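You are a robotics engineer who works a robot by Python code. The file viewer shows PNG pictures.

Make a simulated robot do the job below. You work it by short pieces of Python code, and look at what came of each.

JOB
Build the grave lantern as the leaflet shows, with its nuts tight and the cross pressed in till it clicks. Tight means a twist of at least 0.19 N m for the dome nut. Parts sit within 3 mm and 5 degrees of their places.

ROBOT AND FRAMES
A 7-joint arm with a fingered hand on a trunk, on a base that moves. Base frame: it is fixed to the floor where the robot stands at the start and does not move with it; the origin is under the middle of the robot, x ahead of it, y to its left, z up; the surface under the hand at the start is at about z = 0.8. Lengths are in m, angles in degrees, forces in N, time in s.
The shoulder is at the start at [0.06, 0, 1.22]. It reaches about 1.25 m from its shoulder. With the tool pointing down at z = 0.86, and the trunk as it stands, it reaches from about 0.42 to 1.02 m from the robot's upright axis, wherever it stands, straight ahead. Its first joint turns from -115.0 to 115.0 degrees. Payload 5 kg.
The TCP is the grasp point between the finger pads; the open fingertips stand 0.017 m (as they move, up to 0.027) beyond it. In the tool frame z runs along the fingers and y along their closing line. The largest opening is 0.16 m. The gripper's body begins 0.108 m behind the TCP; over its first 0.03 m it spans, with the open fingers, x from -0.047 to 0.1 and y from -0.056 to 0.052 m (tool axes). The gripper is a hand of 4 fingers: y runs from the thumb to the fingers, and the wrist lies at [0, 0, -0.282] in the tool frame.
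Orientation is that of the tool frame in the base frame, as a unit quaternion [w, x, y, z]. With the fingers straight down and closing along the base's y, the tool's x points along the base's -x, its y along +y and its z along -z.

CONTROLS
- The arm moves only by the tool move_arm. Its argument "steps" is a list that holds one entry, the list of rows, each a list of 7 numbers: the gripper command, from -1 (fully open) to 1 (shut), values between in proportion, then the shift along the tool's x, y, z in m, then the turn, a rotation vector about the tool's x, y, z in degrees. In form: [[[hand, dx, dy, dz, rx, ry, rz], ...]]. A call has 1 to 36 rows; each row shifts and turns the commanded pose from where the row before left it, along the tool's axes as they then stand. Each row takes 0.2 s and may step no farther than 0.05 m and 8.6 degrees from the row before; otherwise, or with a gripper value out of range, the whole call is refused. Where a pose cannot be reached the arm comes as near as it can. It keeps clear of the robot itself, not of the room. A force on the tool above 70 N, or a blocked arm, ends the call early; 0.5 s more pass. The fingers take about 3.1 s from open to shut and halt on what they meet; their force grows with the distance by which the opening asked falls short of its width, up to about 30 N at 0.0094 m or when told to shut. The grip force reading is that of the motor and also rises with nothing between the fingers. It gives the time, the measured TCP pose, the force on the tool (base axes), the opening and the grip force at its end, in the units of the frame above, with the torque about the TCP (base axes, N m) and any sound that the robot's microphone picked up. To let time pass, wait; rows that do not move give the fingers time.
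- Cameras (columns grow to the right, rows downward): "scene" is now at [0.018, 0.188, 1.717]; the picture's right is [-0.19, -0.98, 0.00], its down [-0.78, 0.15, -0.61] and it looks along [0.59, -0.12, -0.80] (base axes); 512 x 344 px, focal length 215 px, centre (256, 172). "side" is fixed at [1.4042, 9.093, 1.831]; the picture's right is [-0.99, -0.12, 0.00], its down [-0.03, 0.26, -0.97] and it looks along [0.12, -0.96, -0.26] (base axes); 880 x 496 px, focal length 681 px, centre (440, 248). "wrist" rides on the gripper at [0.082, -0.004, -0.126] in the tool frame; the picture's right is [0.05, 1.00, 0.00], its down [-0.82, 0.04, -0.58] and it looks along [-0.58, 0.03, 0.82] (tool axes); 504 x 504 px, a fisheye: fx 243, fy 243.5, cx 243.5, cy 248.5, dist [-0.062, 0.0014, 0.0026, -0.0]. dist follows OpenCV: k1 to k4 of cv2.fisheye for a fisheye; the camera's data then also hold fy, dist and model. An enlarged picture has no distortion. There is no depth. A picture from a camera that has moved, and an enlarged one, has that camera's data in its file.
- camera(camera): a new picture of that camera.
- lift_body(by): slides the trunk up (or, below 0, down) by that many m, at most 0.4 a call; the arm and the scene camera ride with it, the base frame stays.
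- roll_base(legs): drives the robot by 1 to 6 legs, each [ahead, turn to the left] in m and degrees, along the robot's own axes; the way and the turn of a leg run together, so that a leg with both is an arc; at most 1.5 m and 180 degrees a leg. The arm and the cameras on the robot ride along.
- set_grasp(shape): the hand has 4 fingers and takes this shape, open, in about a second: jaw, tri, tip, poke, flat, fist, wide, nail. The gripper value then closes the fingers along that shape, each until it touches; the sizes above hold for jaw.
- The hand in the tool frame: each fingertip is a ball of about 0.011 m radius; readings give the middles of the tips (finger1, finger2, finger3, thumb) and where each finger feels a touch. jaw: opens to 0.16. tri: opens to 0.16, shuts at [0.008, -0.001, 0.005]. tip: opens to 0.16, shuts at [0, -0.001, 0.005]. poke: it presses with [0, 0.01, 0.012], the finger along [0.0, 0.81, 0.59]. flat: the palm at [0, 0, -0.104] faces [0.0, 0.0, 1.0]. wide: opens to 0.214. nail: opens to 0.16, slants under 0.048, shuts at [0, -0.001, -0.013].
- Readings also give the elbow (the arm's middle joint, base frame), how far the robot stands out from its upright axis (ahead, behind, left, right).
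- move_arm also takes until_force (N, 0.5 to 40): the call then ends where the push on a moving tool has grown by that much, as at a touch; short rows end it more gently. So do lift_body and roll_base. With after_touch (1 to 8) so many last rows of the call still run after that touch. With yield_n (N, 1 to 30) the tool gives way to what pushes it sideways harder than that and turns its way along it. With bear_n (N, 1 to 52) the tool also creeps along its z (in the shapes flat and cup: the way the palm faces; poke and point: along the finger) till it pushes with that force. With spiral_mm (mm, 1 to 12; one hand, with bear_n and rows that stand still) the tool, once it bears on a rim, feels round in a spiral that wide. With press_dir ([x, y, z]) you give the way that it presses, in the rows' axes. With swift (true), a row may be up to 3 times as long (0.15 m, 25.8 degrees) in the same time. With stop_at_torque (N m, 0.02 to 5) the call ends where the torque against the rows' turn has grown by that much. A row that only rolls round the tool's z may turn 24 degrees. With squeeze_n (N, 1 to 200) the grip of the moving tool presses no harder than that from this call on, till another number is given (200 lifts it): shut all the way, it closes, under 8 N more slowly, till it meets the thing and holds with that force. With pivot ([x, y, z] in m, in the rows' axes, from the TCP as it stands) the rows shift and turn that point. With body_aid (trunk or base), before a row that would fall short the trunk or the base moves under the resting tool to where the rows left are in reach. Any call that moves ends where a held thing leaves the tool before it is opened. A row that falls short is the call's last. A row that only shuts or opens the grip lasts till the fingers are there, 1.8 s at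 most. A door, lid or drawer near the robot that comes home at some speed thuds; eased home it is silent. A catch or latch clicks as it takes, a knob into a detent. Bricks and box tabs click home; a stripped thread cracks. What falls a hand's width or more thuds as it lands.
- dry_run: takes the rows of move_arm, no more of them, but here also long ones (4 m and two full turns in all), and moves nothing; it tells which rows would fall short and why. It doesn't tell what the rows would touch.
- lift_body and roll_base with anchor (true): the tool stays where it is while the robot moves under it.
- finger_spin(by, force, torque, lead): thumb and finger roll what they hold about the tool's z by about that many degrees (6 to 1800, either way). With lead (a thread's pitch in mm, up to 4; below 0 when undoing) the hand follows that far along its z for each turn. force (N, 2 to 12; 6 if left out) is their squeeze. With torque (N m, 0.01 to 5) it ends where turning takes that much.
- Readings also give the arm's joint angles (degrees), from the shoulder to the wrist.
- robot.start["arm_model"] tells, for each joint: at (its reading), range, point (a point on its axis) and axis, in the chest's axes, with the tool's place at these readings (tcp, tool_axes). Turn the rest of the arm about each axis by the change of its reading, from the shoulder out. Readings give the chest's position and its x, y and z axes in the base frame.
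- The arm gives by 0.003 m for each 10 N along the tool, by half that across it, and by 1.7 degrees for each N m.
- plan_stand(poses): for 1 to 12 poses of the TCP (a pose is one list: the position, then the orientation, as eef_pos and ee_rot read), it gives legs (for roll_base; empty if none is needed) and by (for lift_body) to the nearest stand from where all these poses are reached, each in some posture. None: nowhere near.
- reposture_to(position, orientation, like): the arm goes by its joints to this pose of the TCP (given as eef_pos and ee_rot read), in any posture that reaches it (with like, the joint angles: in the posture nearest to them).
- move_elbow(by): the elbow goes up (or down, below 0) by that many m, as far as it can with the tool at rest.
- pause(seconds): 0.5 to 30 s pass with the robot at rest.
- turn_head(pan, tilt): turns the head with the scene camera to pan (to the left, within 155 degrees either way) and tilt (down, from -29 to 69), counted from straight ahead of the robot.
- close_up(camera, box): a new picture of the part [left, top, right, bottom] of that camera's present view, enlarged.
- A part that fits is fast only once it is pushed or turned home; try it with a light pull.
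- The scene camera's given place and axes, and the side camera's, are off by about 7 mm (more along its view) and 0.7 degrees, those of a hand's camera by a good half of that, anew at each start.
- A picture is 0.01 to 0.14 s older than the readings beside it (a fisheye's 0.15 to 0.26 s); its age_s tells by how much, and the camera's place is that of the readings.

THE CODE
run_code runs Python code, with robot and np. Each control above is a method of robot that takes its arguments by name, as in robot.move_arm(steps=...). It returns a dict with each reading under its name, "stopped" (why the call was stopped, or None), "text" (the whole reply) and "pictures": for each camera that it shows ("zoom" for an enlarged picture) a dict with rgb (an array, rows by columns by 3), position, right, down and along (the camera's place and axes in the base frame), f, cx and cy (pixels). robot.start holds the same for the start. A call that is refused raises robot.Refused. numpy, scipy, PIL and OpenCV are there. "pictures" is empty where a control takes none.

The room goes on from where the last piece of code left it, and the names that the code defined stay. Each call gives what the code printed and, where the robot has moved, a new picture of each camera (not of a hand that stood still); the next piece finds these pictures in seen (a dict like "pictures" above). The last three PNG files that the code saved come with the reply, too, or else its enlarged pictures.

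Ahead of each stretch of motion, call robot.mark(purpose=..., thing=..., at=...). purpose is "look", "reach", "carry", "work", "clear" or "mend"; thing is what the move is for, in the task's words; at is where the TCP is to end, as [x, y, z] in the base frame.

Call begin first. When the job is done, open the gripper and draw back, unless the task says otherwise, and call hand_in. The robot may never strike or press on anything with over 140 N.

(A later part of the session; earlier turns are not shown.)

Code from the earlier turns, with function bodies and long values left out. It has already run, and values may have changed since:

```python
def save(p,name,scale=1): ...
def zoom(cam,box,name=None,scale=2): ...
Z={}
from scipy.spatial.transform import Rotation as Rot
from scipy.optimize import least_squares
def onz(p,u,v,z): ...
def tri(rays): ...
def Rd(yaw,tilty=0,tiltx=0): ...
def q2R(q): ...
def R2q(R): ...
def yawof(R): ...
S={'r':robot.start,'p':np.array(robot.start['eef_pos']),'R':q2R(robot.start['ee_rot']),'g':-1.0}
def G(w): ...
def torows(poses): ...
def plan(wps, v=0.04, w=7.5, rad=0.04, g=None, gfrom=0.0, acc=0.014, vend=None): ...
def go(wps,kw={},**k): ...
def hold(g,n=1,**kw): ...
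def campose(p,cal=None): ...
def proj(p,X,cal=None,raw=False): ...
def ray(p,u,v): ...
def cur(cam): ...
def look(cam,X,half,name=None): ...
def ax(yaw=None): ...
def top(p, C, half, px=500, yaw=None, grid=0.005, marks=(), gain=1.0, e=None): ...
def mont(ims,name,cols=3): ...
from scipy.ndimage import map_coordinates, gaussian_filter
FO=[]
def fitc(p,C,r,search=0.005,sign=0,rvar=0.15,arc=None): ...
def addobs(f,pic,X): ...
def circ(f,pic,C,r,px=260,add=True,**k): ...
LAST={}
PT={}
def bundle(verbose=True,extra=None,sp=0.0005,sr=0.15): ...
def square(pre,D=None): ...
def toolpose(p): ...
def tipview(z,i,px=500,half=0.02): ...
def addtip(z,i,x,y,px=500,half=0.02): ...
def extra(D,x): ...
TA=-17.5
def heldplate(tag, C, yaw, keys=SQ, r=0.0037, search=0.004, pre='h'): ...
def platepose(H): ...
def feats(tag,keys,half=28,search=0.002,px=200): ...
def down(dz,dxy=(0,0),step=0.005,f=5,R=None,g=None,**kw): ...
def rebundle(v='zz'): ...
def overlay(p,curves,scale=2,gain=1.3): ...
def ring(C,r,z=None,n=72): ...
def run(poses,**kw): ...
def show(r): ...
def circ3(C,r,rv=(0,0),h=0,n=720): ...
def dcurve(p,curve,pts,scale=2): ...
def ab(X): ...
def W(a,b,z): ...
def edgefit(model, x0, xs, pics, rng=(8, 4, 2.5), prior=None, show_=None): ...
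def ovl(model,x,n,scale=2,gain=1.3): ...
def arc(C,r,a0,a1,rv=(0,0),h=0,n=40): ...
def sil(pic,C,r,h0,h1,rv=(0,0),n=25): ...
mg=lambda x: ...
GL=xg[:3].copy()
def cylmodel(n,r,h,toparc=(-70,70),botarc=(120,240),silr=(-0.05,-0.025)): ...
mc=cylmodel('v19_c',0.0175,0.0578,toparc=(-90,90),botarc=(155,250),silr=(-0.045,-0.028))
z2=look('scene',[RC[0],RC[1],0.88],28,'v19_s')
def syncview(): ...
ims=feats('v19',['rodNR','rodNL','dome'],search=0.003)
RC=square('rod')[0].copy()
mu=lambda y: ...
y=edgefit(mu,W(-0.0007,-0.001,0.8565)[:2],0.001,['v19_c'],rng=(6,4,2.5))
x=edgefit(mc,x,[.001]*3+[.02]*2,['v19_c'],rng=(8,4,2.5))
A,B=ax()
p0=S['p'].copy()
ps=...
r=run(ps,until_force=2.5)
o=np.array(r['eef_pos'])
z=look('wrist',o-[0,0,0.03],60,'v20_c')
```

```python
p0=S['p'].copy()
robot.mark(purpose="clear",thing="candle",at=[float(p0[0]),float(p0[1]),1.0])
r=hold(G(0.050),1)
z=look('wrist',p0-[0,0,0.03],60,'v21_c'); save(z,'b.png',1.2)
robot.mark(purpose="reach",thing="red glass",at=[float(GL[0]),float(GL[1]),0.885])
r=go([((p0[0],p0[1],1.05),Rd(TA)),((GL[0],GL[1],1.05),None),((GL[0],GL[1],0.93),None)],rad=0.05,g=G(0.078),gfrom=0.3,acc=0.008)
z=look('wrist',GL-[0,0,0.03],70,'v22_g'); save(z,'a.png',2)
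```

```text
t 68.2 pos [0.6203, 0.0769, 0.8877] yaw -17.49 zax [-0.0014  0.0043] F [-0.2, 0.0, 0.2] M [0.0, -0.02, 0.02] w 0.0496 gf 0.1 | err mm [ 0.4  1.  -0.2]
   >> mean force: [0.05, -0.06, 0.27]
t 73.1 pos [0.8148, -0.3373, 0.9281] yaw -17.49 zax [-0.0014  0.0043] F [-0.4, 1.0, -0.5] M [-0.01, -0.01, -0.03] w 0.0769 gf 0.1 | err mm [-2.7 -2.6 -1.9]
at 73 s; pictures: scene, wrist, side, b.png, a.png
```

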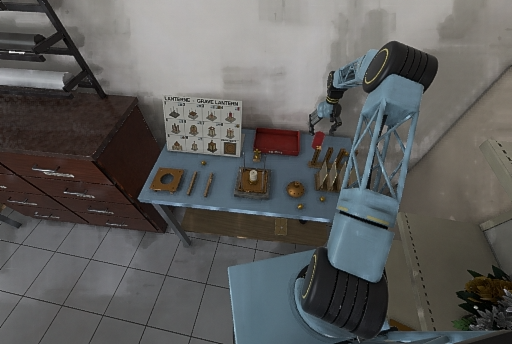

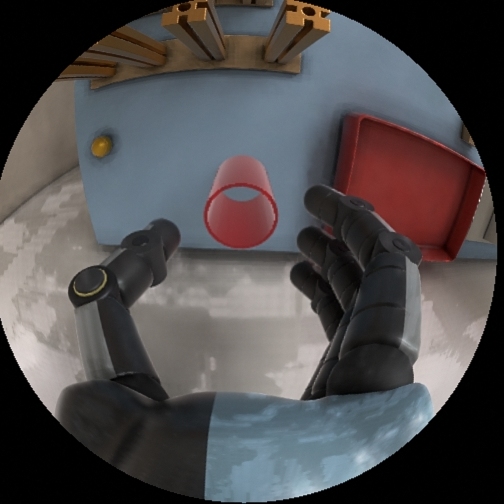

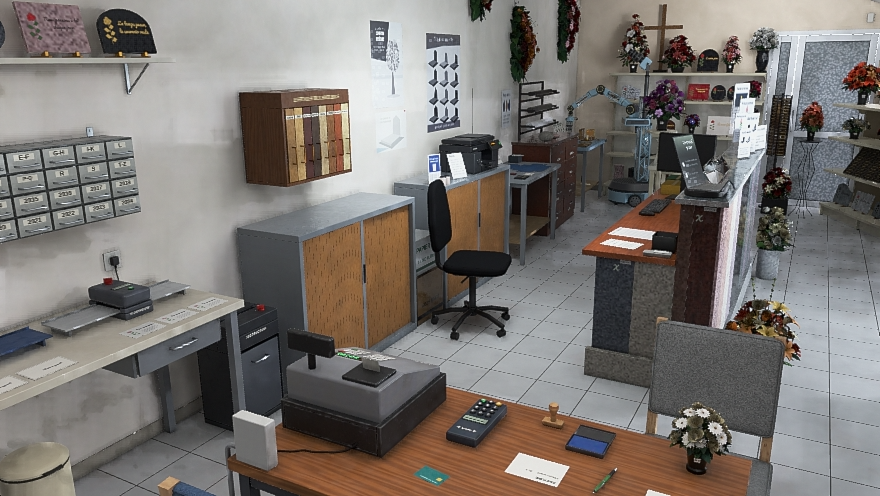

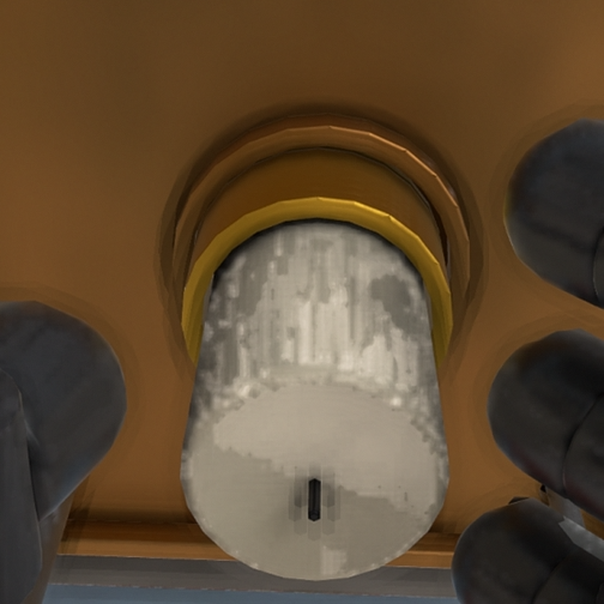

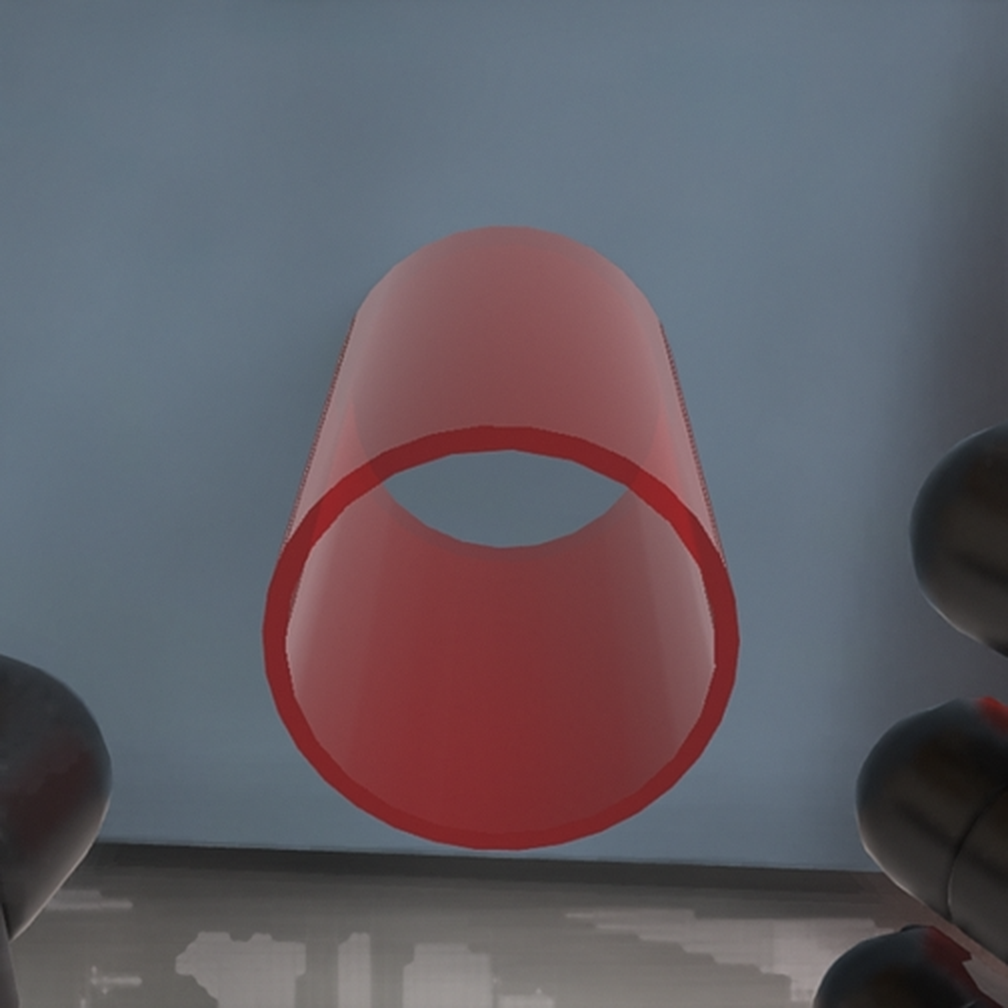

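```python
ims=feats('v22',['post1','post2'],search=0.004)
rebundle(); syncview(); RC=square('rod')[0].copy()
mg=lambda x:[('v22_g',arc(x[:3],x[3],0,360,n=80)),('v22_g',arc(x[:3],x[4],0,360,n=80)),('v22_g',arc([x[0],x[1],0.8],x[3],100,260)),('v22_g',arc([x[0],x[1],0.8],x[4],-45,45))]
X=onz(Z['v22_g'],501/2,628/2,0.893)
xg=edgefit(mg,np.r_[X,0.028,0.0255],0.001,['v22_g'],rng=(6,4,2.5)); print(xg,ab(xg[:3]))
mont([ovl(mg,xg,'v22_g',1.5)],'a.png'); mont(ims,'b.png')
look('wrist',W(0.259,-0.5,0.81),25,'v22_nut')
```

```text
post1    v22_post1    [ 0.6863 -0.2655  0.9365] r 3.39
post2    v22_post2    [ 0.668  -0.3236  0.9365] r 3.36
wrist mm [ 5.1482 -4.2241 -3.2493] deg [-0.1298 -0.5038  0.1559] sd [0.5456 0.4807 0.7655] [0.1187 0.095  0.0887]
scene mm [-4.7551 -4.9723  0.1671] deg [-0.4631  0.4088 -0.3463]
rms mm 0.13 [(('post4', 's_racks'), np.float64(0.3)), (('rfFL', 's_plates'), np.float64(0.29)), (('flNL', 's_plates'), np.float64(0.27))]
('wrist', 4.7) [-0.56 -0.45  1.64] [-0.1   0.02  0.05]
('wrist', 11.8) [ 0.44  0.16 -0.25] [ 0.06 -0.12 -0.01]
('wrist', 26.2) [-0.21 -0.6  -0.47] [ 0.13  0.09 -0.17]
('wrist', 54.2) [ 0.01 -0.18  2.18] [ 0.03 -0.01 -0.02]
('wrist', 63.6) [ 1.1   0.79 -0.66] [-0.06  0.06 -0.08]
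('wrist', 73.1) [ 0.03 -0.02 -0.34] [-0.   -0.07  0.04]
edgefit median px 0.12
[ 0.8133 -0.3343  0.8956  0.0277  0.0251] [ 0.3065 -0.3371  0.8956]
at 73 s; pictures: a.png, b.png
```

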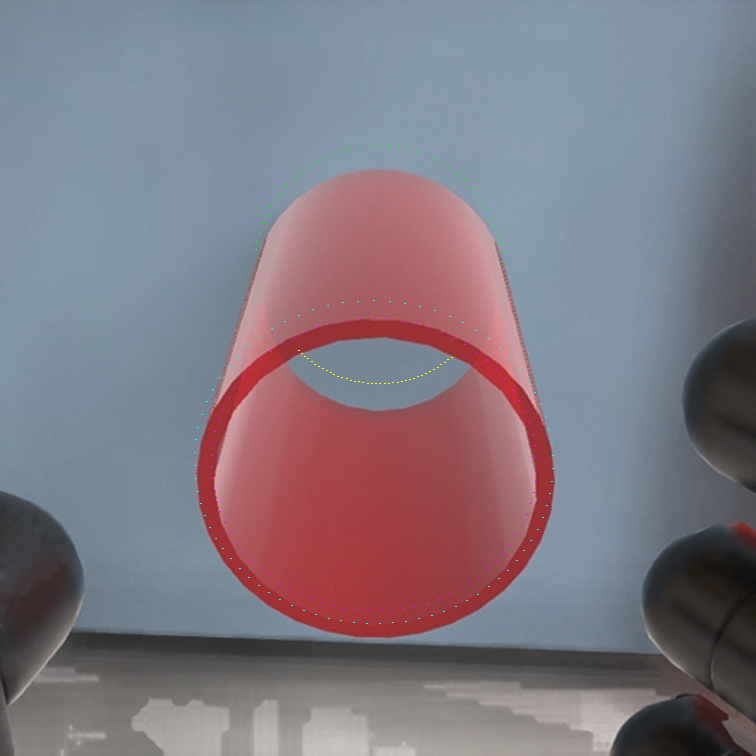

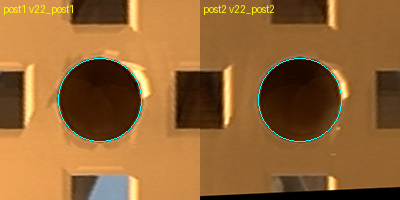

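```python
z=Z['v22_g']
def f(x): return np.r_[dcurve(z,circ3(x[:3],x[3]),[(500,426),(497,850),(263,630),(739,640)]),dcurve(z,circ3(x[:3],x[4]),[(500,450),(287,640),(716,650)]),dcurve(z,circ3([x[0],x[1],0.8],x[3]),[(508,226),(385,272),(630,275)]),dcurve(z,circ3([x[0],x[1],0.8],x[4]),[(505,548)])]
x=least_squares(f,np.r_[GL,0.028,0.0255],x_scale=0.001).x; print(x)
xg=edgefit(mg,x,0.001,['v22_g'],rng=(3,2.5)); print(xg,ab(xg[:3]))
mg2=lambda x:mg(x)+[('s_racks',arc(x[:3]+[x[5],x[6],0],x[3],-80,80))]
mont([ovl(mg,xg,'v22_g',1.5),overlay(Z['s_racks'],[arc(xg[:3],xg[3],0,360),arc([xg[0],xg[1],0.8],xg[3],0,360)],4).crop((650,0,1250,700))],'a.png')
```

```text
[ 0.819  -0.3355  0.8899  0.0289  0.0261]
edgefit median px 0.10
[ 0.8191 -0.3356  0.8899  0.0288  0.0261] [ 0.3124 -0.3365  0.8899]
at 73 s; pictures: a.png
```

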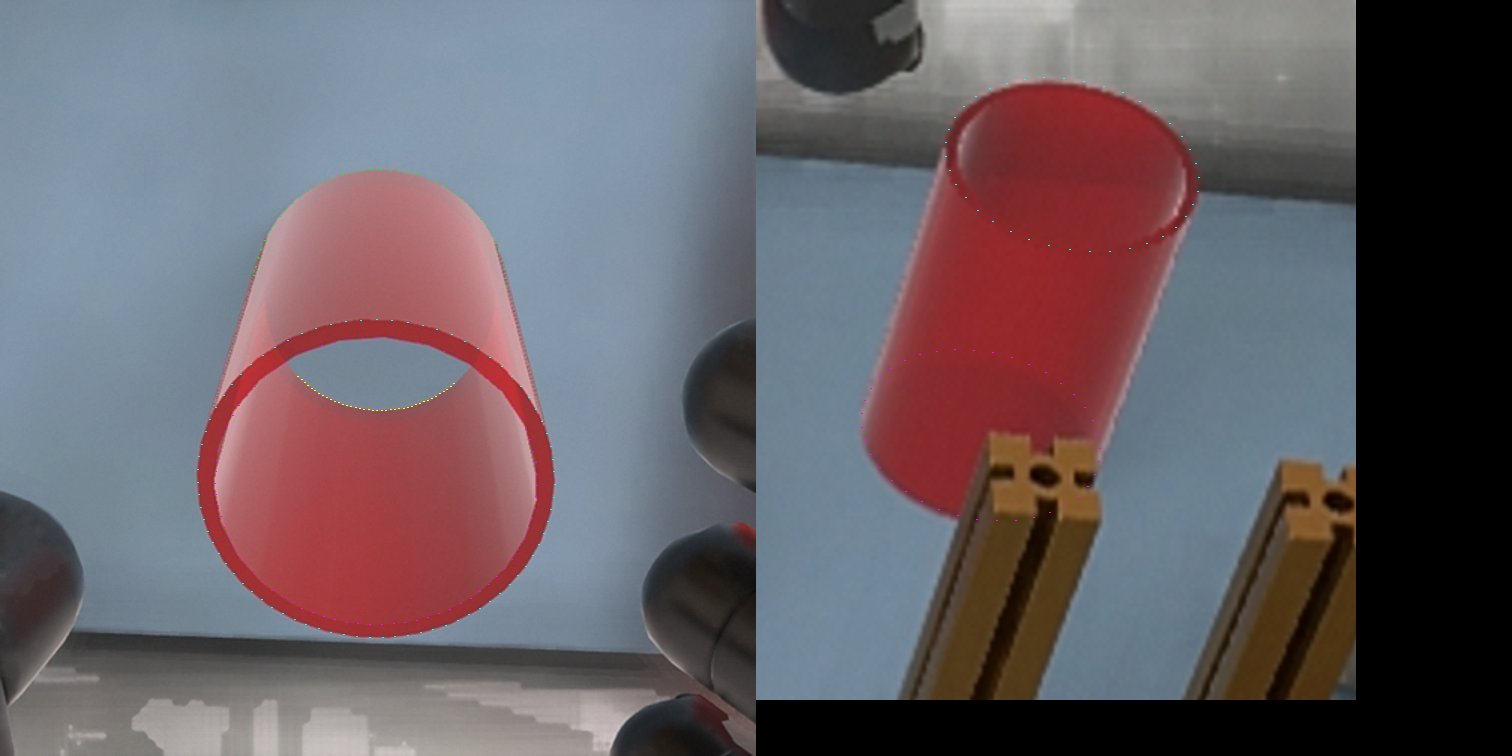

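```python
GL=xg[:3].copy(); A,B=ax()
def actual(pic): return np.array(Z[pic]['rd']['eef_pos'])+Z[pic].get('dp',0)
d=GL-0.001*B-actual('v22_g'); print(d)
p0=S['p'].copy()
ps=[(p0+np.r_[d[:2]*min(1,(i+1)/3),-0.005*(i+1)*0.96],S['R'],S['g']) for i in range(10)]
r=run(ps,until_force=3)
def tube(n,h=0.09,ro=0.0288,ri=0.0261):
    return lambda x:[(n,arc(x[:3],ro,0,360,rv=x[3:5],n=80)),(n,arc(x[:3],ri,0,360,rv=x[3:5],n=80)),(n,arc(x[:3],ro,150,240,rv=x[3:5],h=-h))]
z=look('wrist',GL-[0,0,0.03],75,'v23_g'); m=tube('v23_g')
x=edgefit(m,np.r_[GL,0,0],[.001]*3+[.02]*2,['v23_g'],rng=(6,4,2.5)); print(x[:3]-np.array(r['eef_pos']),np.degrees(x[3:]))
mont([ovl(m,x,'v23_g',1.5)],'a.png')
```

```text
[ 0.0039  0.0008 -0.0379]
t 75.5 pos [0.8194, -0.3334, 0.88] yaw -17.49 zax [-0.0014  0.0043] F [0.1, 0.2, 0.2] M [-0.01, -0.03, -0.02] w 0.0769 gf 0.1 | err mm [-2.   0.5 -2. ]
edgefit median px 0.23
[-0.0023 -0.0012  0.0117] [ 0.1806 -0.4504]
at 76 s; pictures: scene, wrist, side, a.png
```

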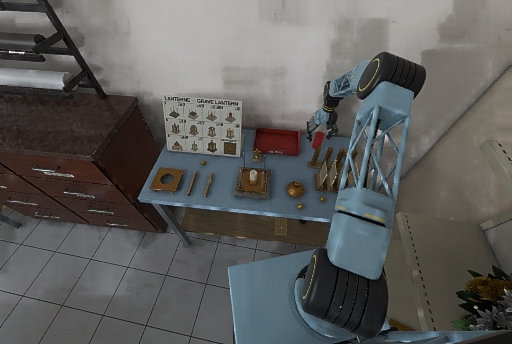

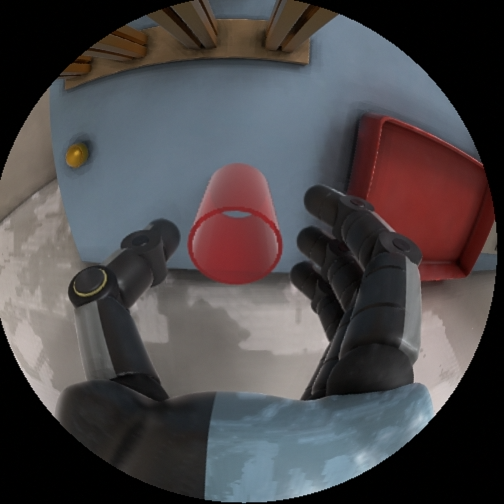

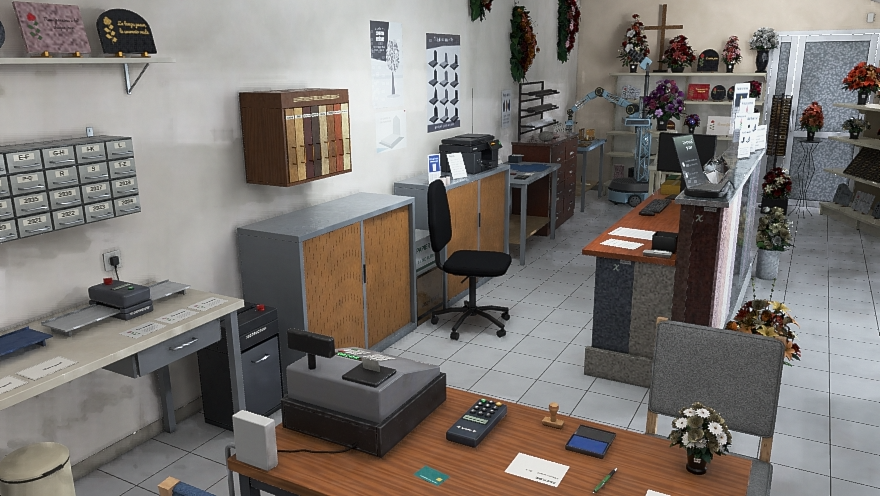

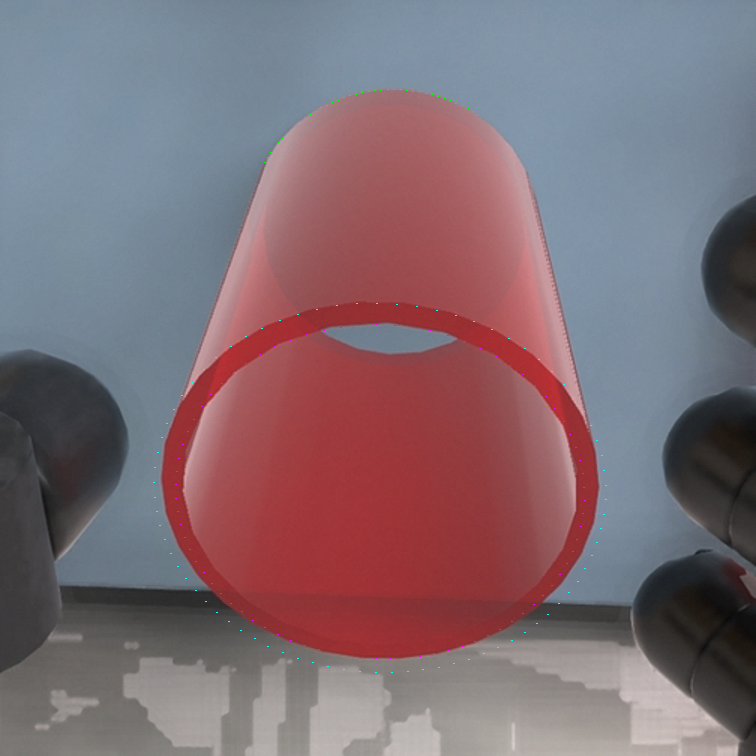

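```python
def coarse(model,x0,pics,rad=0.003,step=0.0004,zs=(0,)):
    GR={}
    for n in pics:
        im=gaussian_filter(np.sqrt(np.asarray(Z[n]['rgb']).astype(float)),(1.3,1.3,0)); GR[n]=np.gradient(im,axis=(0,1))
    cs=model(np.array(x0,float)); NN=[]
    for n,c in cs:
        uv=proj(Z[n],c); t=np.gradient(uv,axis=0); t/=np.linalg.norm(t,axis=1)[:,None]+1e-9; NN.append(np.c_[-t[:,1],t[:,0]])
    g=np.arange(-rad,rad+1e-9,step); D=np.array([(a,b,c) for a in g for b in g for c in zs]); sc=np.zeros(len(D))
    for (n,c),nn in zip(cs,NN):
        uv=proj(Z[n],(c[None]+D[:,None]).reshape(-1,3)).reshape(len(D),len(c),2)-0.5; gy,gx=GR[n]
        m=np.sqrt(sum((map_coordinates(gx[...,k],[uv[...,1],uv[...,0]],order=1)*nn[:,0]+map_coordinates(gy[...,k],[uv[...,1],uv[...,0]],order=1)*nn[:,1])**2 for k in range(3)))
        sc+=np.sqrt(m).sum(1)
    return D[sc.argmax()]
x=np.r_[GL,0,0]; x[:3]+=coarse(m,x,['v23_g'],zs=(-0.002,-0.001,0,0.001,0.002))
x=edgefit(m,x,[.001]*3+[.02]*2,['v23_g'],rng=(4,2.5)); d=x[:3]-np.array(r['eef_pos']); print(d@A,d@B,d[2],np.degrees(x[3:]))
if abs(d@A)<0.0025 and abs(d@B)<0.003:
    r=hold(G(0.025),1,squeeze_n=10); print(r['fingertips'])
    z=look('wrist',GL-[0,0,0.03],75,'v24_g'); m=tube('v24_g')
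    x[:3]+=coarse(m,x,['v24_g'],rad=0.004,zs=(-0.001,0,0.001))
    x=edgefit(m,x,[.001]*3+[.02]*2,['v24_g'],rng=(4,2.5)); d=x[:3]-np.array(r['eef_pos']); print(d@A,d@B,d[2],np.degrees(x[3:]))
    mont([ovl(m,x,'v24_g',1.5)],'a.png')
```

```text
edgefit median px 0.19
0.00025621448767520295 -0.0019095097787770214 0.00687770725559167 [0.1052 0.1266]
t 77.1 pos [0.8205, -0.3345, 0.88] yaw -17.49 zax [-0.0014  0.0043] F [0.3, -1.6, 0.8] M [0.0, 0.0, 0.02] w 0.0463 gf 10.0 | err mm [-0.9 -0.6 -2. ]
   >> mean force: [-0.09, -0.28, 0.28]
   >> touch: [[0.0221, 0.0232, 0.005], [0.0, 0.0307, 0.0074], -, [0.0001, -0.0264, 0.0039]]
[[0.0306, 0.0291, 0.0059], [0.0002, 0.0394, 0.0071], [-0.0297, 0.0288, 0.0048], [-0.0003, -0.0369, 0.0042]]
edgefit median px 0.22
-0.0012817083264565262 0.0032531214790029665 0.008820229534473811 [-0.8415  0.1841]
at 77 s; pictures: scene, wrist, side, a.png
```

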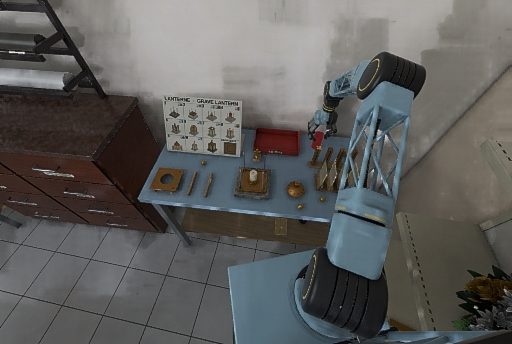

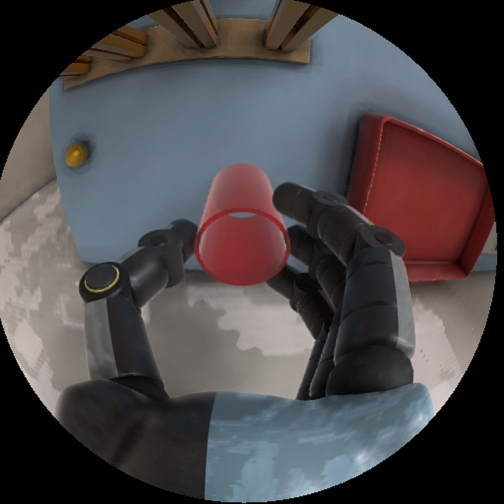

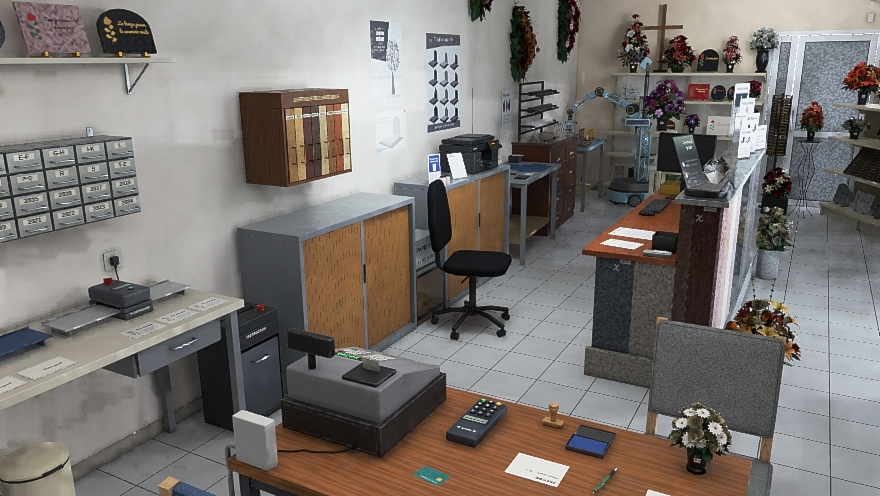

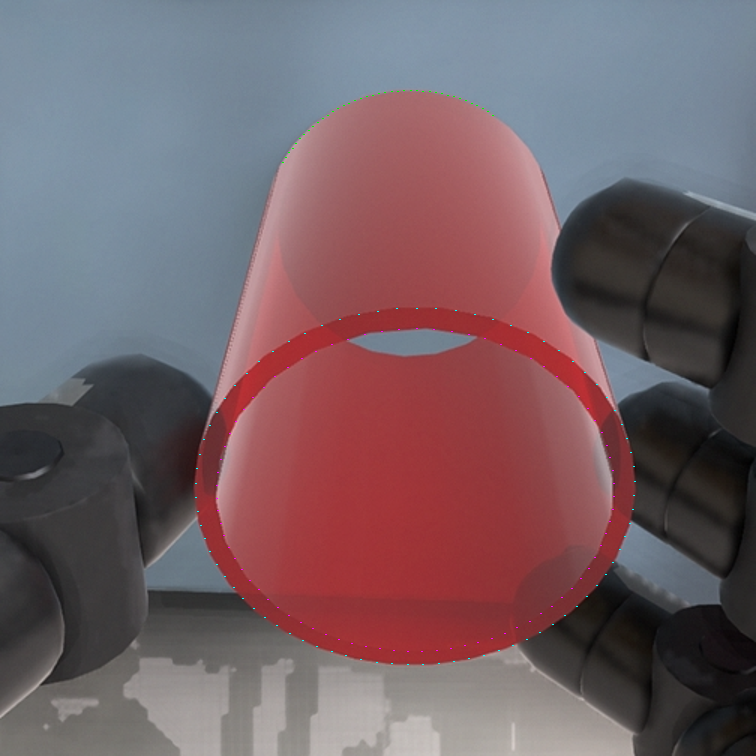

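```python
o,R=toolpose(z); off=R.inv().apply(x[:3]-o); tilt=x[3:].copy()
t=RC+0.0008*A+0.0-Rd(TA).apply(off); t=t+0.0005*B
robot.mark(purpose="carry",thing="red glass",at=[float(t[0]),float(t[1]),0.915])
p0=S['p'].copy()
r=go([((p0[0],p0[1],1.10),None),((t[0],t[1],1.10),None),((t[0],t[1],0.945),None)],rad=0.05,v=0.04,acc=0.008)
o,R=np.array(r['eef_pos']),q2R(r['ee_rot'])
ims=feats('v25',['rodNR','rodNL','dome'],search=0.004); mont(ims,'b.png')
z=look('wrist',o-[0,0,0.035],75,'v25_g'); m=tube('v25_g')
rebundle(); syncview(); RC=square('rod')[0].copy(); print(RC)
x=np.r_[actual('v25_g')+R.apply(off),tilt]; x[:3]+=coarse(m,x,['v25_g'],rad=0.002,zs=(-0.001,0,0.001))
x=edgefit(m,x,[.001]*3+[.02]*2,['v25_g'],rng=(6,4,2.5)); print(ab(x[:3]),np.degrees(x[3:]),'bottom',ab(arc(x[:3],0,0,1,rv=x[3:5],h=-0.09)[0]))
mr=lambda y:[('v25_g',arc([y[0],y[1],0.8398],0.0253,125,235))]
y=edgefit(mr,RC[:2],0.001,['v25_g'],rng=(4,2.5)); print('ring',ab(np.r_[y,0]))
mont([ovl(lambda _:m(x)+mr(y),0,'v25_g',2)],'a.png')
```

```text
t 82.3 pos [0.6222, 0.0771, 0.9425] yaw -17.49 zax [0.0026 0.0037] F [0.1, -0.6, -1.0] M [0.02, 0.0, -0.01] w 0.0463 gf 10.4 | err mm [-1.3  1.1 -2.5]
   >> touch: [[0.022, 0.0247, 0.0044], [-0.0001, 0.0311, 0.0077], -, [0.0003, -0.0267, 0.0035]]
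rodNR    v25_rodNR    [0.5594 0.0476 0.9817] r 1.93
rodNL    v25_rodNL    [0.5888 0.1409 0.9817] r 1.93
dome     v25_dome     [ 0.5473 -0.1198  0.864 ] r 4.17
wrist mm [ 5.1945 -4.2692 -3.2866] deg [-0.1442 -0.5201  0.1515] sd [0.5356 0.4761 0.7636] [0.1161 0.0908 0.0855]
scene mm [-4.7429 -4.8203  0.3269] deg [-0.4607  0.4106 -0.3524]
rms mm 0.12 [(('post4', 's_racks'), np.float64(0.31)), (('rfFL', 's_plates'), np.float64(0.29)), (('flNR', 's_plates'), np.float64(0.27))]
('wrist', 11.8) [ 0.48  0.15 -0.44] [ 0.07 -0.12 -0.01]
('wrist', 26.2) [-0.17 -0.69 -0.62] [ 0.14  0.09 -0.17]
('wrist', 54.2) [ 0.02 -0.18  2.11] [ 0.03 -0.01 -0.01]
('wrist', 63.6) [ 1.14  0.77 -1.04] [-0.08  0.06 -0.08]
('wrist', 73.1) [ 0.03 -0.02 -0.38] [-0.   -0.07  0.05]
('wrist', 82.3) [-0.13  0.21  1.57] [-0.01 -0.01 -0.04]
[0.6224 0.0793 0.9813]
edgefit median px 0.27
[-0.0006  0.0001  0.9541] [-1.1811  0.2539] bottom [-0.001  -0.0018  0.8641]
edgefit median px 0.07
ring [-0.001  -0.0006  0.    ]
at 82 s; pictures: scene, wrist, side, b.png, a.png
```

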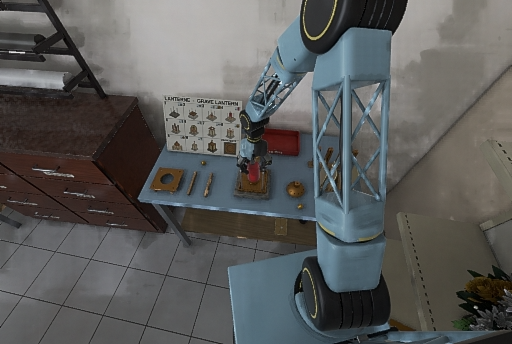

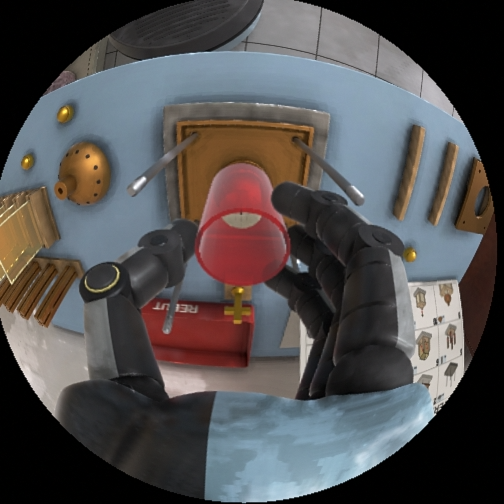

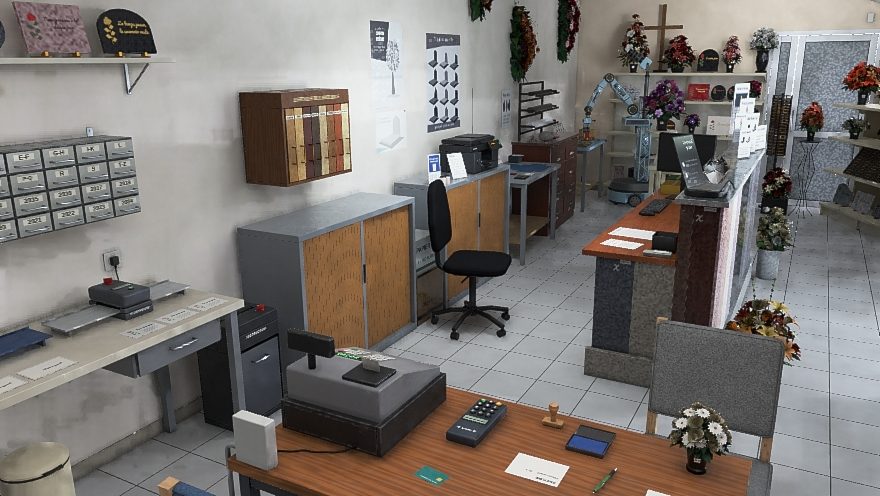

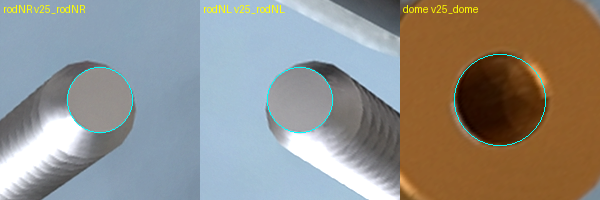

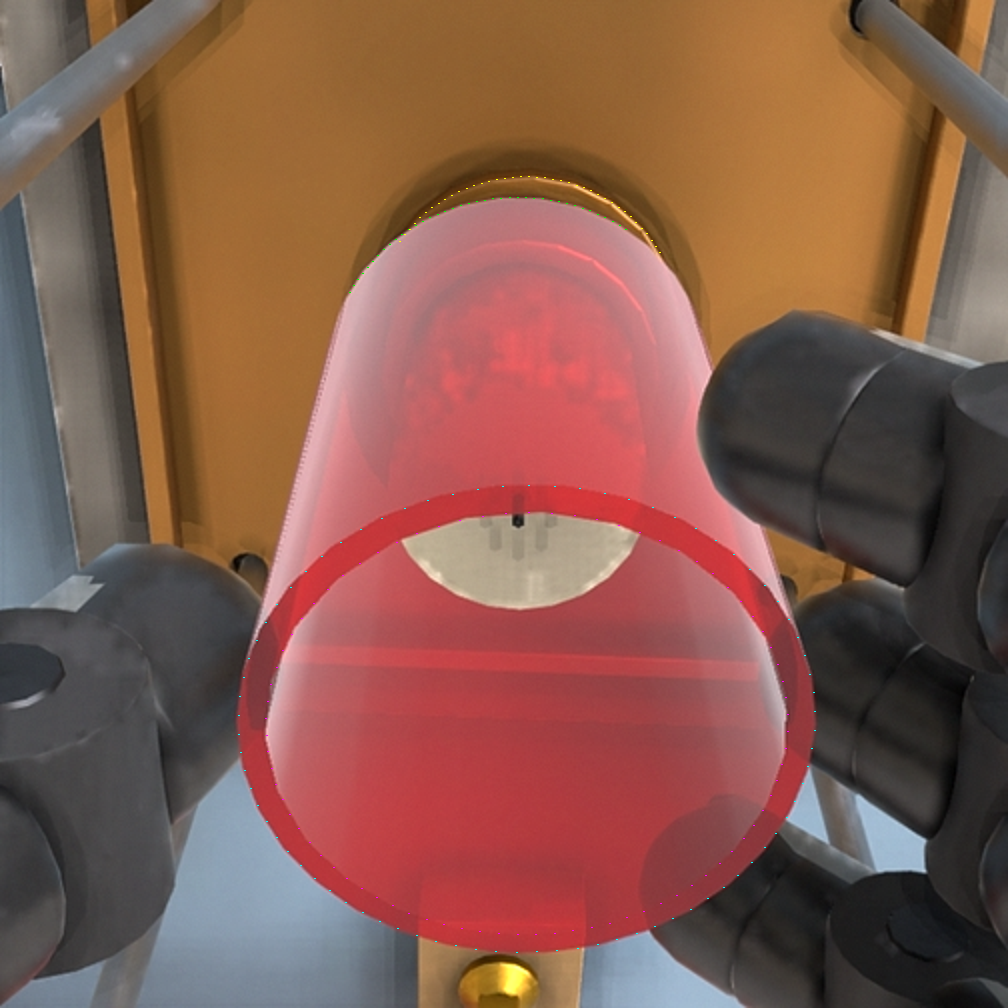

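```python
A,B=ax(); p0=S['p'].copy()
ps=[(p0+0.0003*A+0.0011*B+[0,0,-dz],S['R'],S['g']) for dz in (0.004,0.009,0.014,0.018,0.021,0.023,0.025,0.027,0.029,0.031,0.033,0.035)]
r=run(ps,until_force=2.5)
o=np.array(r['eef_pos'])
ims=feats('v26',['rodNR','rodNL','dome'],search=0.004); mont(ims,'b.png')
z=look('wrist',o-[0,0,0.035],75,'v26_g'); m=tube('v26_g')
rebundle(); syncview(); RC=square('rod')[0].copy(); print(RC)
x[:3]+=actual('v26_g')-actual('v25_g'); x[:3]+=coarse(m,x,['v26_g'],rad=0.002,zs=(-0.001,0,0.001,0.002))
x=edgefit(m,x,[.001]*3+[.02]*2,['v26_g'],rng=(8,4,2.5)); print(ab(x[:3]),np.degrees(x[3:]),'bottom',ab(arc(x[:3],0,0,1,rv=x[3:5],h=-0.09)[0]))
mont([ovl(m,x,'v26_g',1.6)],'a.png')
```

```text
t 85.0 pos [0.6231, 0.077, 0.9147] yaw -17.36 zax [0.0009 0.0059] F [-0.4, -0.5, 2.2] M [0.05, 0.0, -0.01] w 0.0463 gf 10.2 | err mm [-1.  0.  0.]
   >> touch: [[0.0224, 0.0232, 0.0051], [-0.0001, 0.0311, 0.0068], -, [0.0, -0.026, 0.0042]]
   >> stopped in row 11: the force on the tool changed by as much as was asked; the commanded pose now lies on the row's line, as far along as the tool got
rodNR    v26_rodNR    [0.5594 0.0461 0.9814] r 1.99
rodNL    v26_rodNL    [0.5901 0.1426 0.9813] r 2.01
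dome     v26_dome     [ 0.5467 -0.1218  0.8638] r 4.11
wrist mm [ 5.2075 -4.226  -3.2706] deg [-0.131  -0.5207  0.1439] sd [0.5286 0.4715 0.7634] [0.1136 0.0876 0.0828]
scene mm [-4.7723 -4.8844  0.2133] deg [-0.4635  0.4103 -0.3538]
rms mm 0.12 [(('post4', 's_racks'), np.float64(0.3)), (('rfFL', 's_plates'), np.float64(0.29)), (('flNL', 's_plates'), np.float64(0.27))]
('wrist', 26.2) [-0.2  -0.66 -0.55] [ 0.14  0.09 -0.18]
('wrist', 54.2) [ 0.01 -0.19  2.15] [ 0.03 -0.01 -0.01]
('wrist', 63.6) [ 1.06  0.74 -0.85] [-0.05  0.06 -0.07]
('wrist', 73.1) [ 0.02 -0.02 -0.37] [ 0.   -0.07  0.04]
('wrist', 82.3) [-0.2   0.18  1.75] [ 0.01 -0.01 -0.04]
('wrist', 85.0) [ 0.29 -0.01 -0.5 ] [-0.08  0.02  0.02]
[0.6223 0.0793 0.9815]
edgefit median px 0.13
[0.0004 0.0009 0.924 ] [-0.7906  0.7122] bottom [-0.0007 -0.0003  0.834 ]
at 85 s; pictures: scene, wrist, side, b.png, a.png
```

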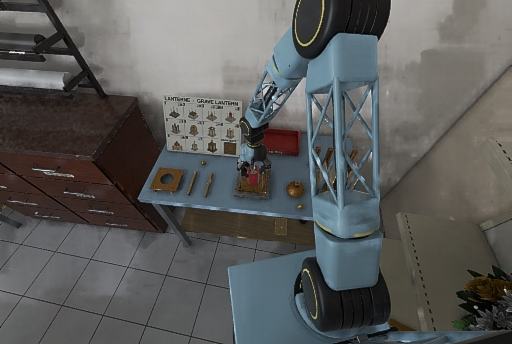

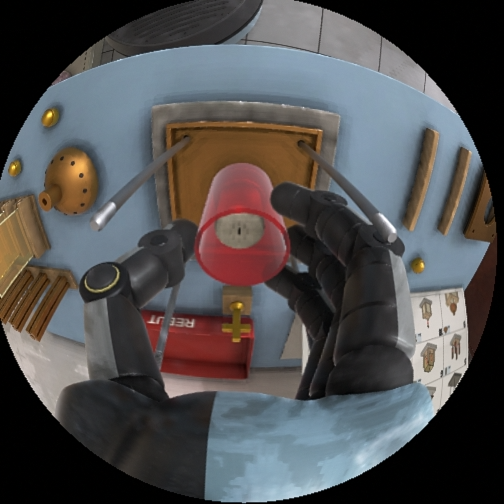

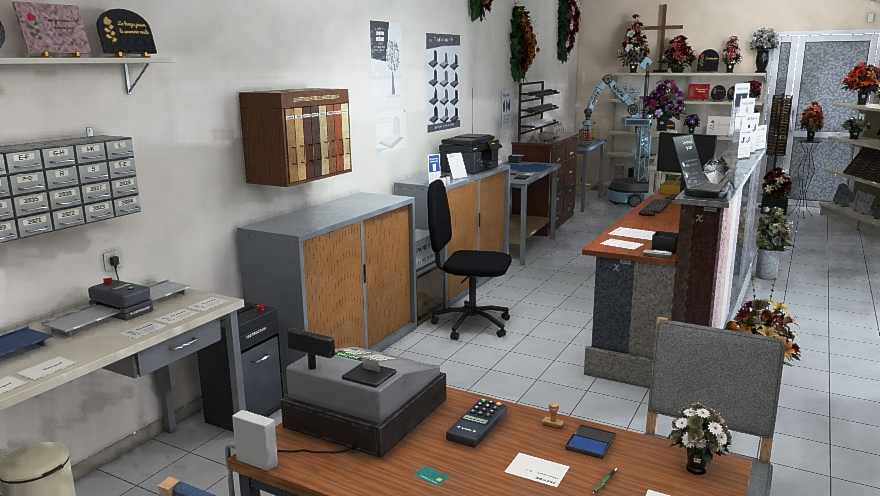

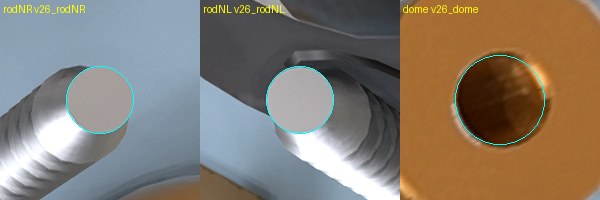

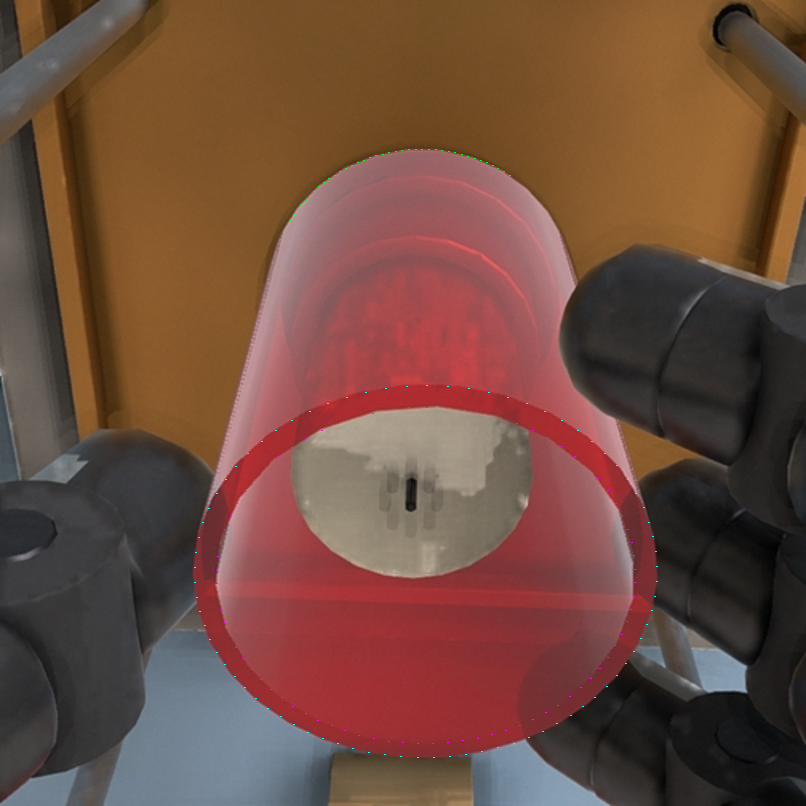

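```python
p0=S['p'].copy(); A,B=ax()
robot.mark(purpose="clear",thing="red glass",at=[float(p0[0]),float(p0[1]),1.0])
r=hold(G(0.074),1)
z=look('wrist',p0-[0,0,0.03],75,'v27_c'); save(z,'b.png',1.0)
t=PT['post1']-0.0025*B
robot.mark(purpose="reach",thing="corner post",at=[float(t[0]),float(t[1]),0.928])
r=go([((p0[0],p0[1],1.04),Rd(TA)),((t[0],t[1],1.04),None),((t[0],t[1],0.965),None)],rad=0.045,g=G(0.038),gfrom=0.3,acc=0.008)
ims=feats('v28',['post1','post2','dome'],search=0.003); mont(ims,'a.png')
rebundle(); syncview(); RC=square('rod')[0].copy(); d=PT['post1']-actual('v28_post1'); print(d@A,d@B,d[2])
```

```text
t 86.7 pos [0.6233, 0.077, 0.9144] yaw -17.36 zax [0.0009 0.0059] F [-0.6, 0.0, 0.0] M [-0.04, 0.04, 0.01] w 0.0734 gf 0.1 | err mm [-0.8  0.  -0.3]
   >> mean force: [-0.33, -0.37, 0.48]
t 90.5 pos [0.6838, -0.2668, 0.9635] yaw -17.36 zax [0.0009 0.0059] F [0.0, -0.8, 0.3] M [0.02, 0.0, -0.03] w 0.0383 gf 0.2 | err mm [-2.2  1.5 -1.5]
post1    v28_post1    [ 0.6877 -0.2663  0.9368] r 3.35
post2    v28_post2    [ 0.6696 -0.3241  0.9368] r 3.32
dome     v28_dome     [ 0.5471 -0.1212  0.8639] r 4.38
wrist mm [ 5.2665 -4.2766 -3.2949] deg [-0.1532 -0.5434  0.1245] sd [0.5215 0.4627 0.7624] [0.1091 0.0849 0.0796]
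scene mm [-5.0102 -4.7954  0.0657] deg [-0.4544  0.4238 -0.371 ]
rms mm 0.12 [(('post4', 's_racks'), np.float64(0.28)), (('rfFL', 's_plates'), np.float64(0.28)), (('flNR', 's_plates'), np.float64(0.26))]
('wrist', 54.2) [ 0.11 -0.27  2.45] [ 0.02 -0.03 -0.  ]
('wrist', 63.6) [ 1.08  0.72 -0.78] [-0.06  0.05 -0.08]
('wrist', 73.1) [ 0.06 -0.05 -0.3 ] [-0.02 -0.07  0.03]
('wrist', 82.3) [-0.19  0.17  1.82] [ 0.01 -0.02 -0.03]
('wrist', 85.0) [ 0.31 -0.02 -0.44] [-0.08  0.01  0.01]
('wrist', 90.5) [-0.17  0.2  -0.62] [-0.02  0.04 -0.02]
0.0029471317161752645 0.001477119047456893 -0.02585471411443041
at 91 s; pictures: scene, wrist, side, b.png, a.png
```

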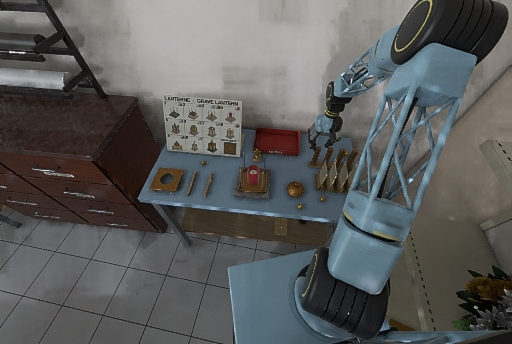

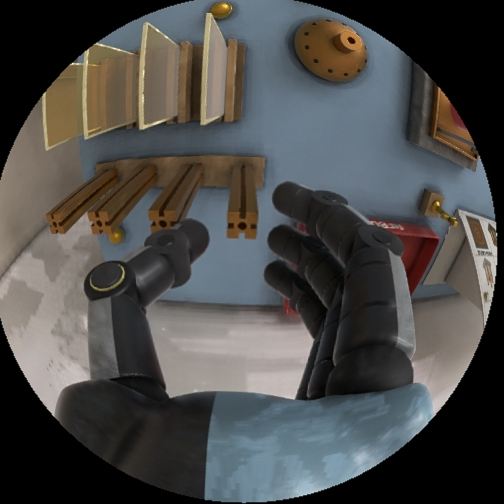

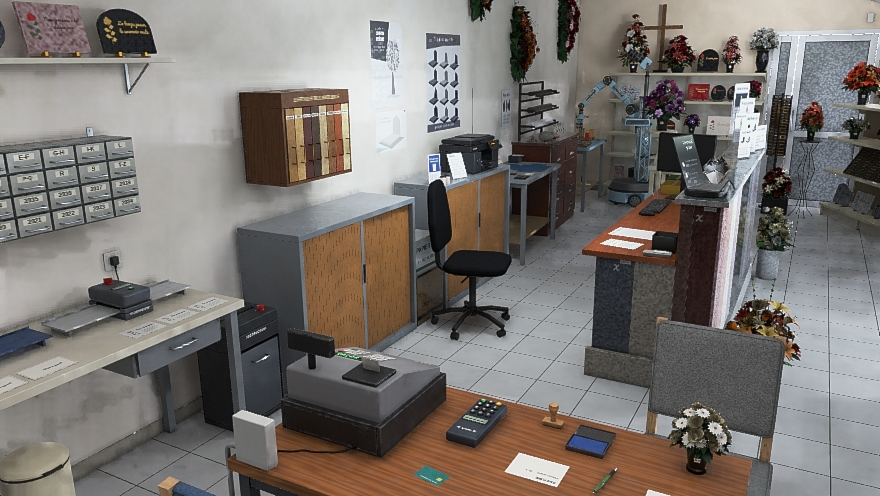

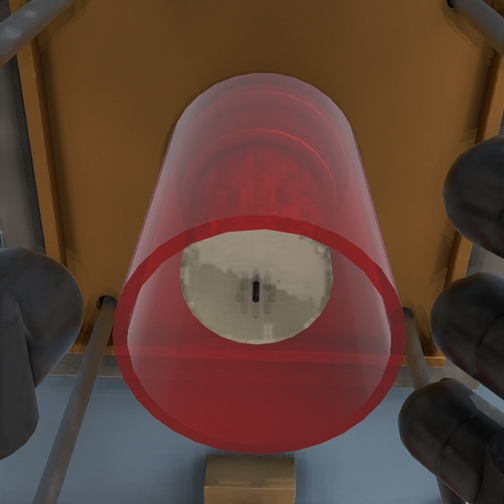

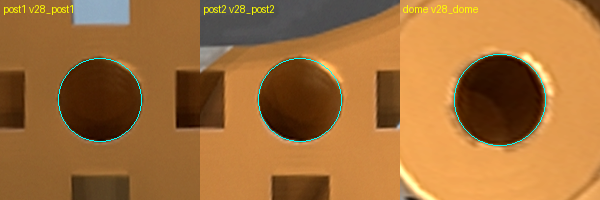

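```python
def seg(p,q,n=12): return np.linspace(np.array(p,float),np.array(q,float),n)
def postmodel(n,L=0.13,sides=((0.008,0.03),(0.105,0.127)),bottom=True):
    def m(x):
        A,B=ax(); M=(Rot.from_rotvec(x[3]*A+x[4]*B)*Rot.from_euler('z',TA+np.degrees(x[5]),degrees=True)).as_matrix(); T=lambda c:(n,x[:3]+c@M.T)
        h=0.011;g=0.0023;o=[]
        t=np.linspace(0,2*np.pi,30); o.append(T(np.c_[0.00335*np.cos(t),0.00335*np.sin(t),0*t]))
        for s in(1,-1):
            o.append(T(seg([h,s*(g+.0007),0],[h,s*(h-.0007),0],8)))      # far top edge
            o.append(T(seg([-h,s*(g+.0007),0],[-h,s*(h-.0007),0],8)))    # near top edge
            o.append(T(seg([g+.0007,s*h,0],[h-.0007,s*h,0],8)))
            o.append(T(seg([-g-.0007,s*h,0],[-h+.0007,s*h,0],8)))
            for a,b in sides: o.append(T(seg([-h,s*h,-a],[-h,s*h,-b],12)))
            if bottom: o.append(T(seg([-h,s*(g+.0007),-L],[-h,s*(h-.0007),-L],10)))
        return o
    return m
def pbottom(x,L):
    A,B=ax(); return x[:3]+Rot.from_rotvec(x[3]*A+x[4]*B).apply([0,0,-L])
z=look('wrist',PT['post1']-[0,0,0.05],45,'v28_p'); z['dp'],z['dr']=Z['v28_post1']['dp'],Z['v28_post1']['dr']
for k,X in(('pane12',W(0.075,-0.35,0.93)),('pane34',W(0.075,-0.45,0.93))):
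    zz=look('wrist',X,65,'v28_'+k); zz['dp'],zz['dr']=z['dp'],z['dr']
for v in np.arange(0.120,0.136,0.002): print(round(v,3),proj(z,PT['post1']-0.011*A-[0,0,v])*2,end=';')
mont([overlay(z,[],2)],'a.png')
S['p']=S['p']+[-0.0015,0.0007,-0.0012]
p0=S['p'].copy(); sh=0.0029*A-0.001*B
ps=[(p0+sh*min(1,(i+1)/2)+[0,0,-0.005*(i+1)],S['R'],S['g']) for i in range(7)]
r=run(ps,until_force=3)
z=look('wrist',PT['post1'],30,'v29_p'); i1=circ('hp','v29_p',PT['post1'],0.00335,search=0.003,sign=1,add=False); d=LAST['hp']-np.array(r['eef_pos']); print(d@A,d@B,d[2])
```

```text
0.12 [511.8682 180.2938];0.122 [511.9145 174.9073];0.124 [511.9603 169.5857];0.126 [512.0055 164.3278];0.128 [512.0502 159.1326];0.13 [512.0943 153.9988];0.132 [512.1379 148.9254];0.134 [512.181  143.9114];0.136 [512.2236 138.9557];t 92.8 pos [0.6869, -0.2688, 0.9309] yaw -17.36 zax [0.0006 0.004 ] F [0.6, 0.5, 0.7] M [-0.04, 0.0, -0.02] w 0.0383 gf 0.1 | err mm [-0.1  0.6  0. ]
   >> touch: [-, -, -, [-0.0017, -0.0523, -0.0092]]
   >> stopped in row 7: the force on the tool changed by as much as was asked; the commanded pose now lies on the row's line, as far along as the tool got
hp       v29_p        [ 0.6869 -0.2658  0.937 ] r 3.32
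-0.0008406271083960376 0.002828899893705429 0.006124974630381086
at 93 s; pictures: scene, wrist, side, a.png
```

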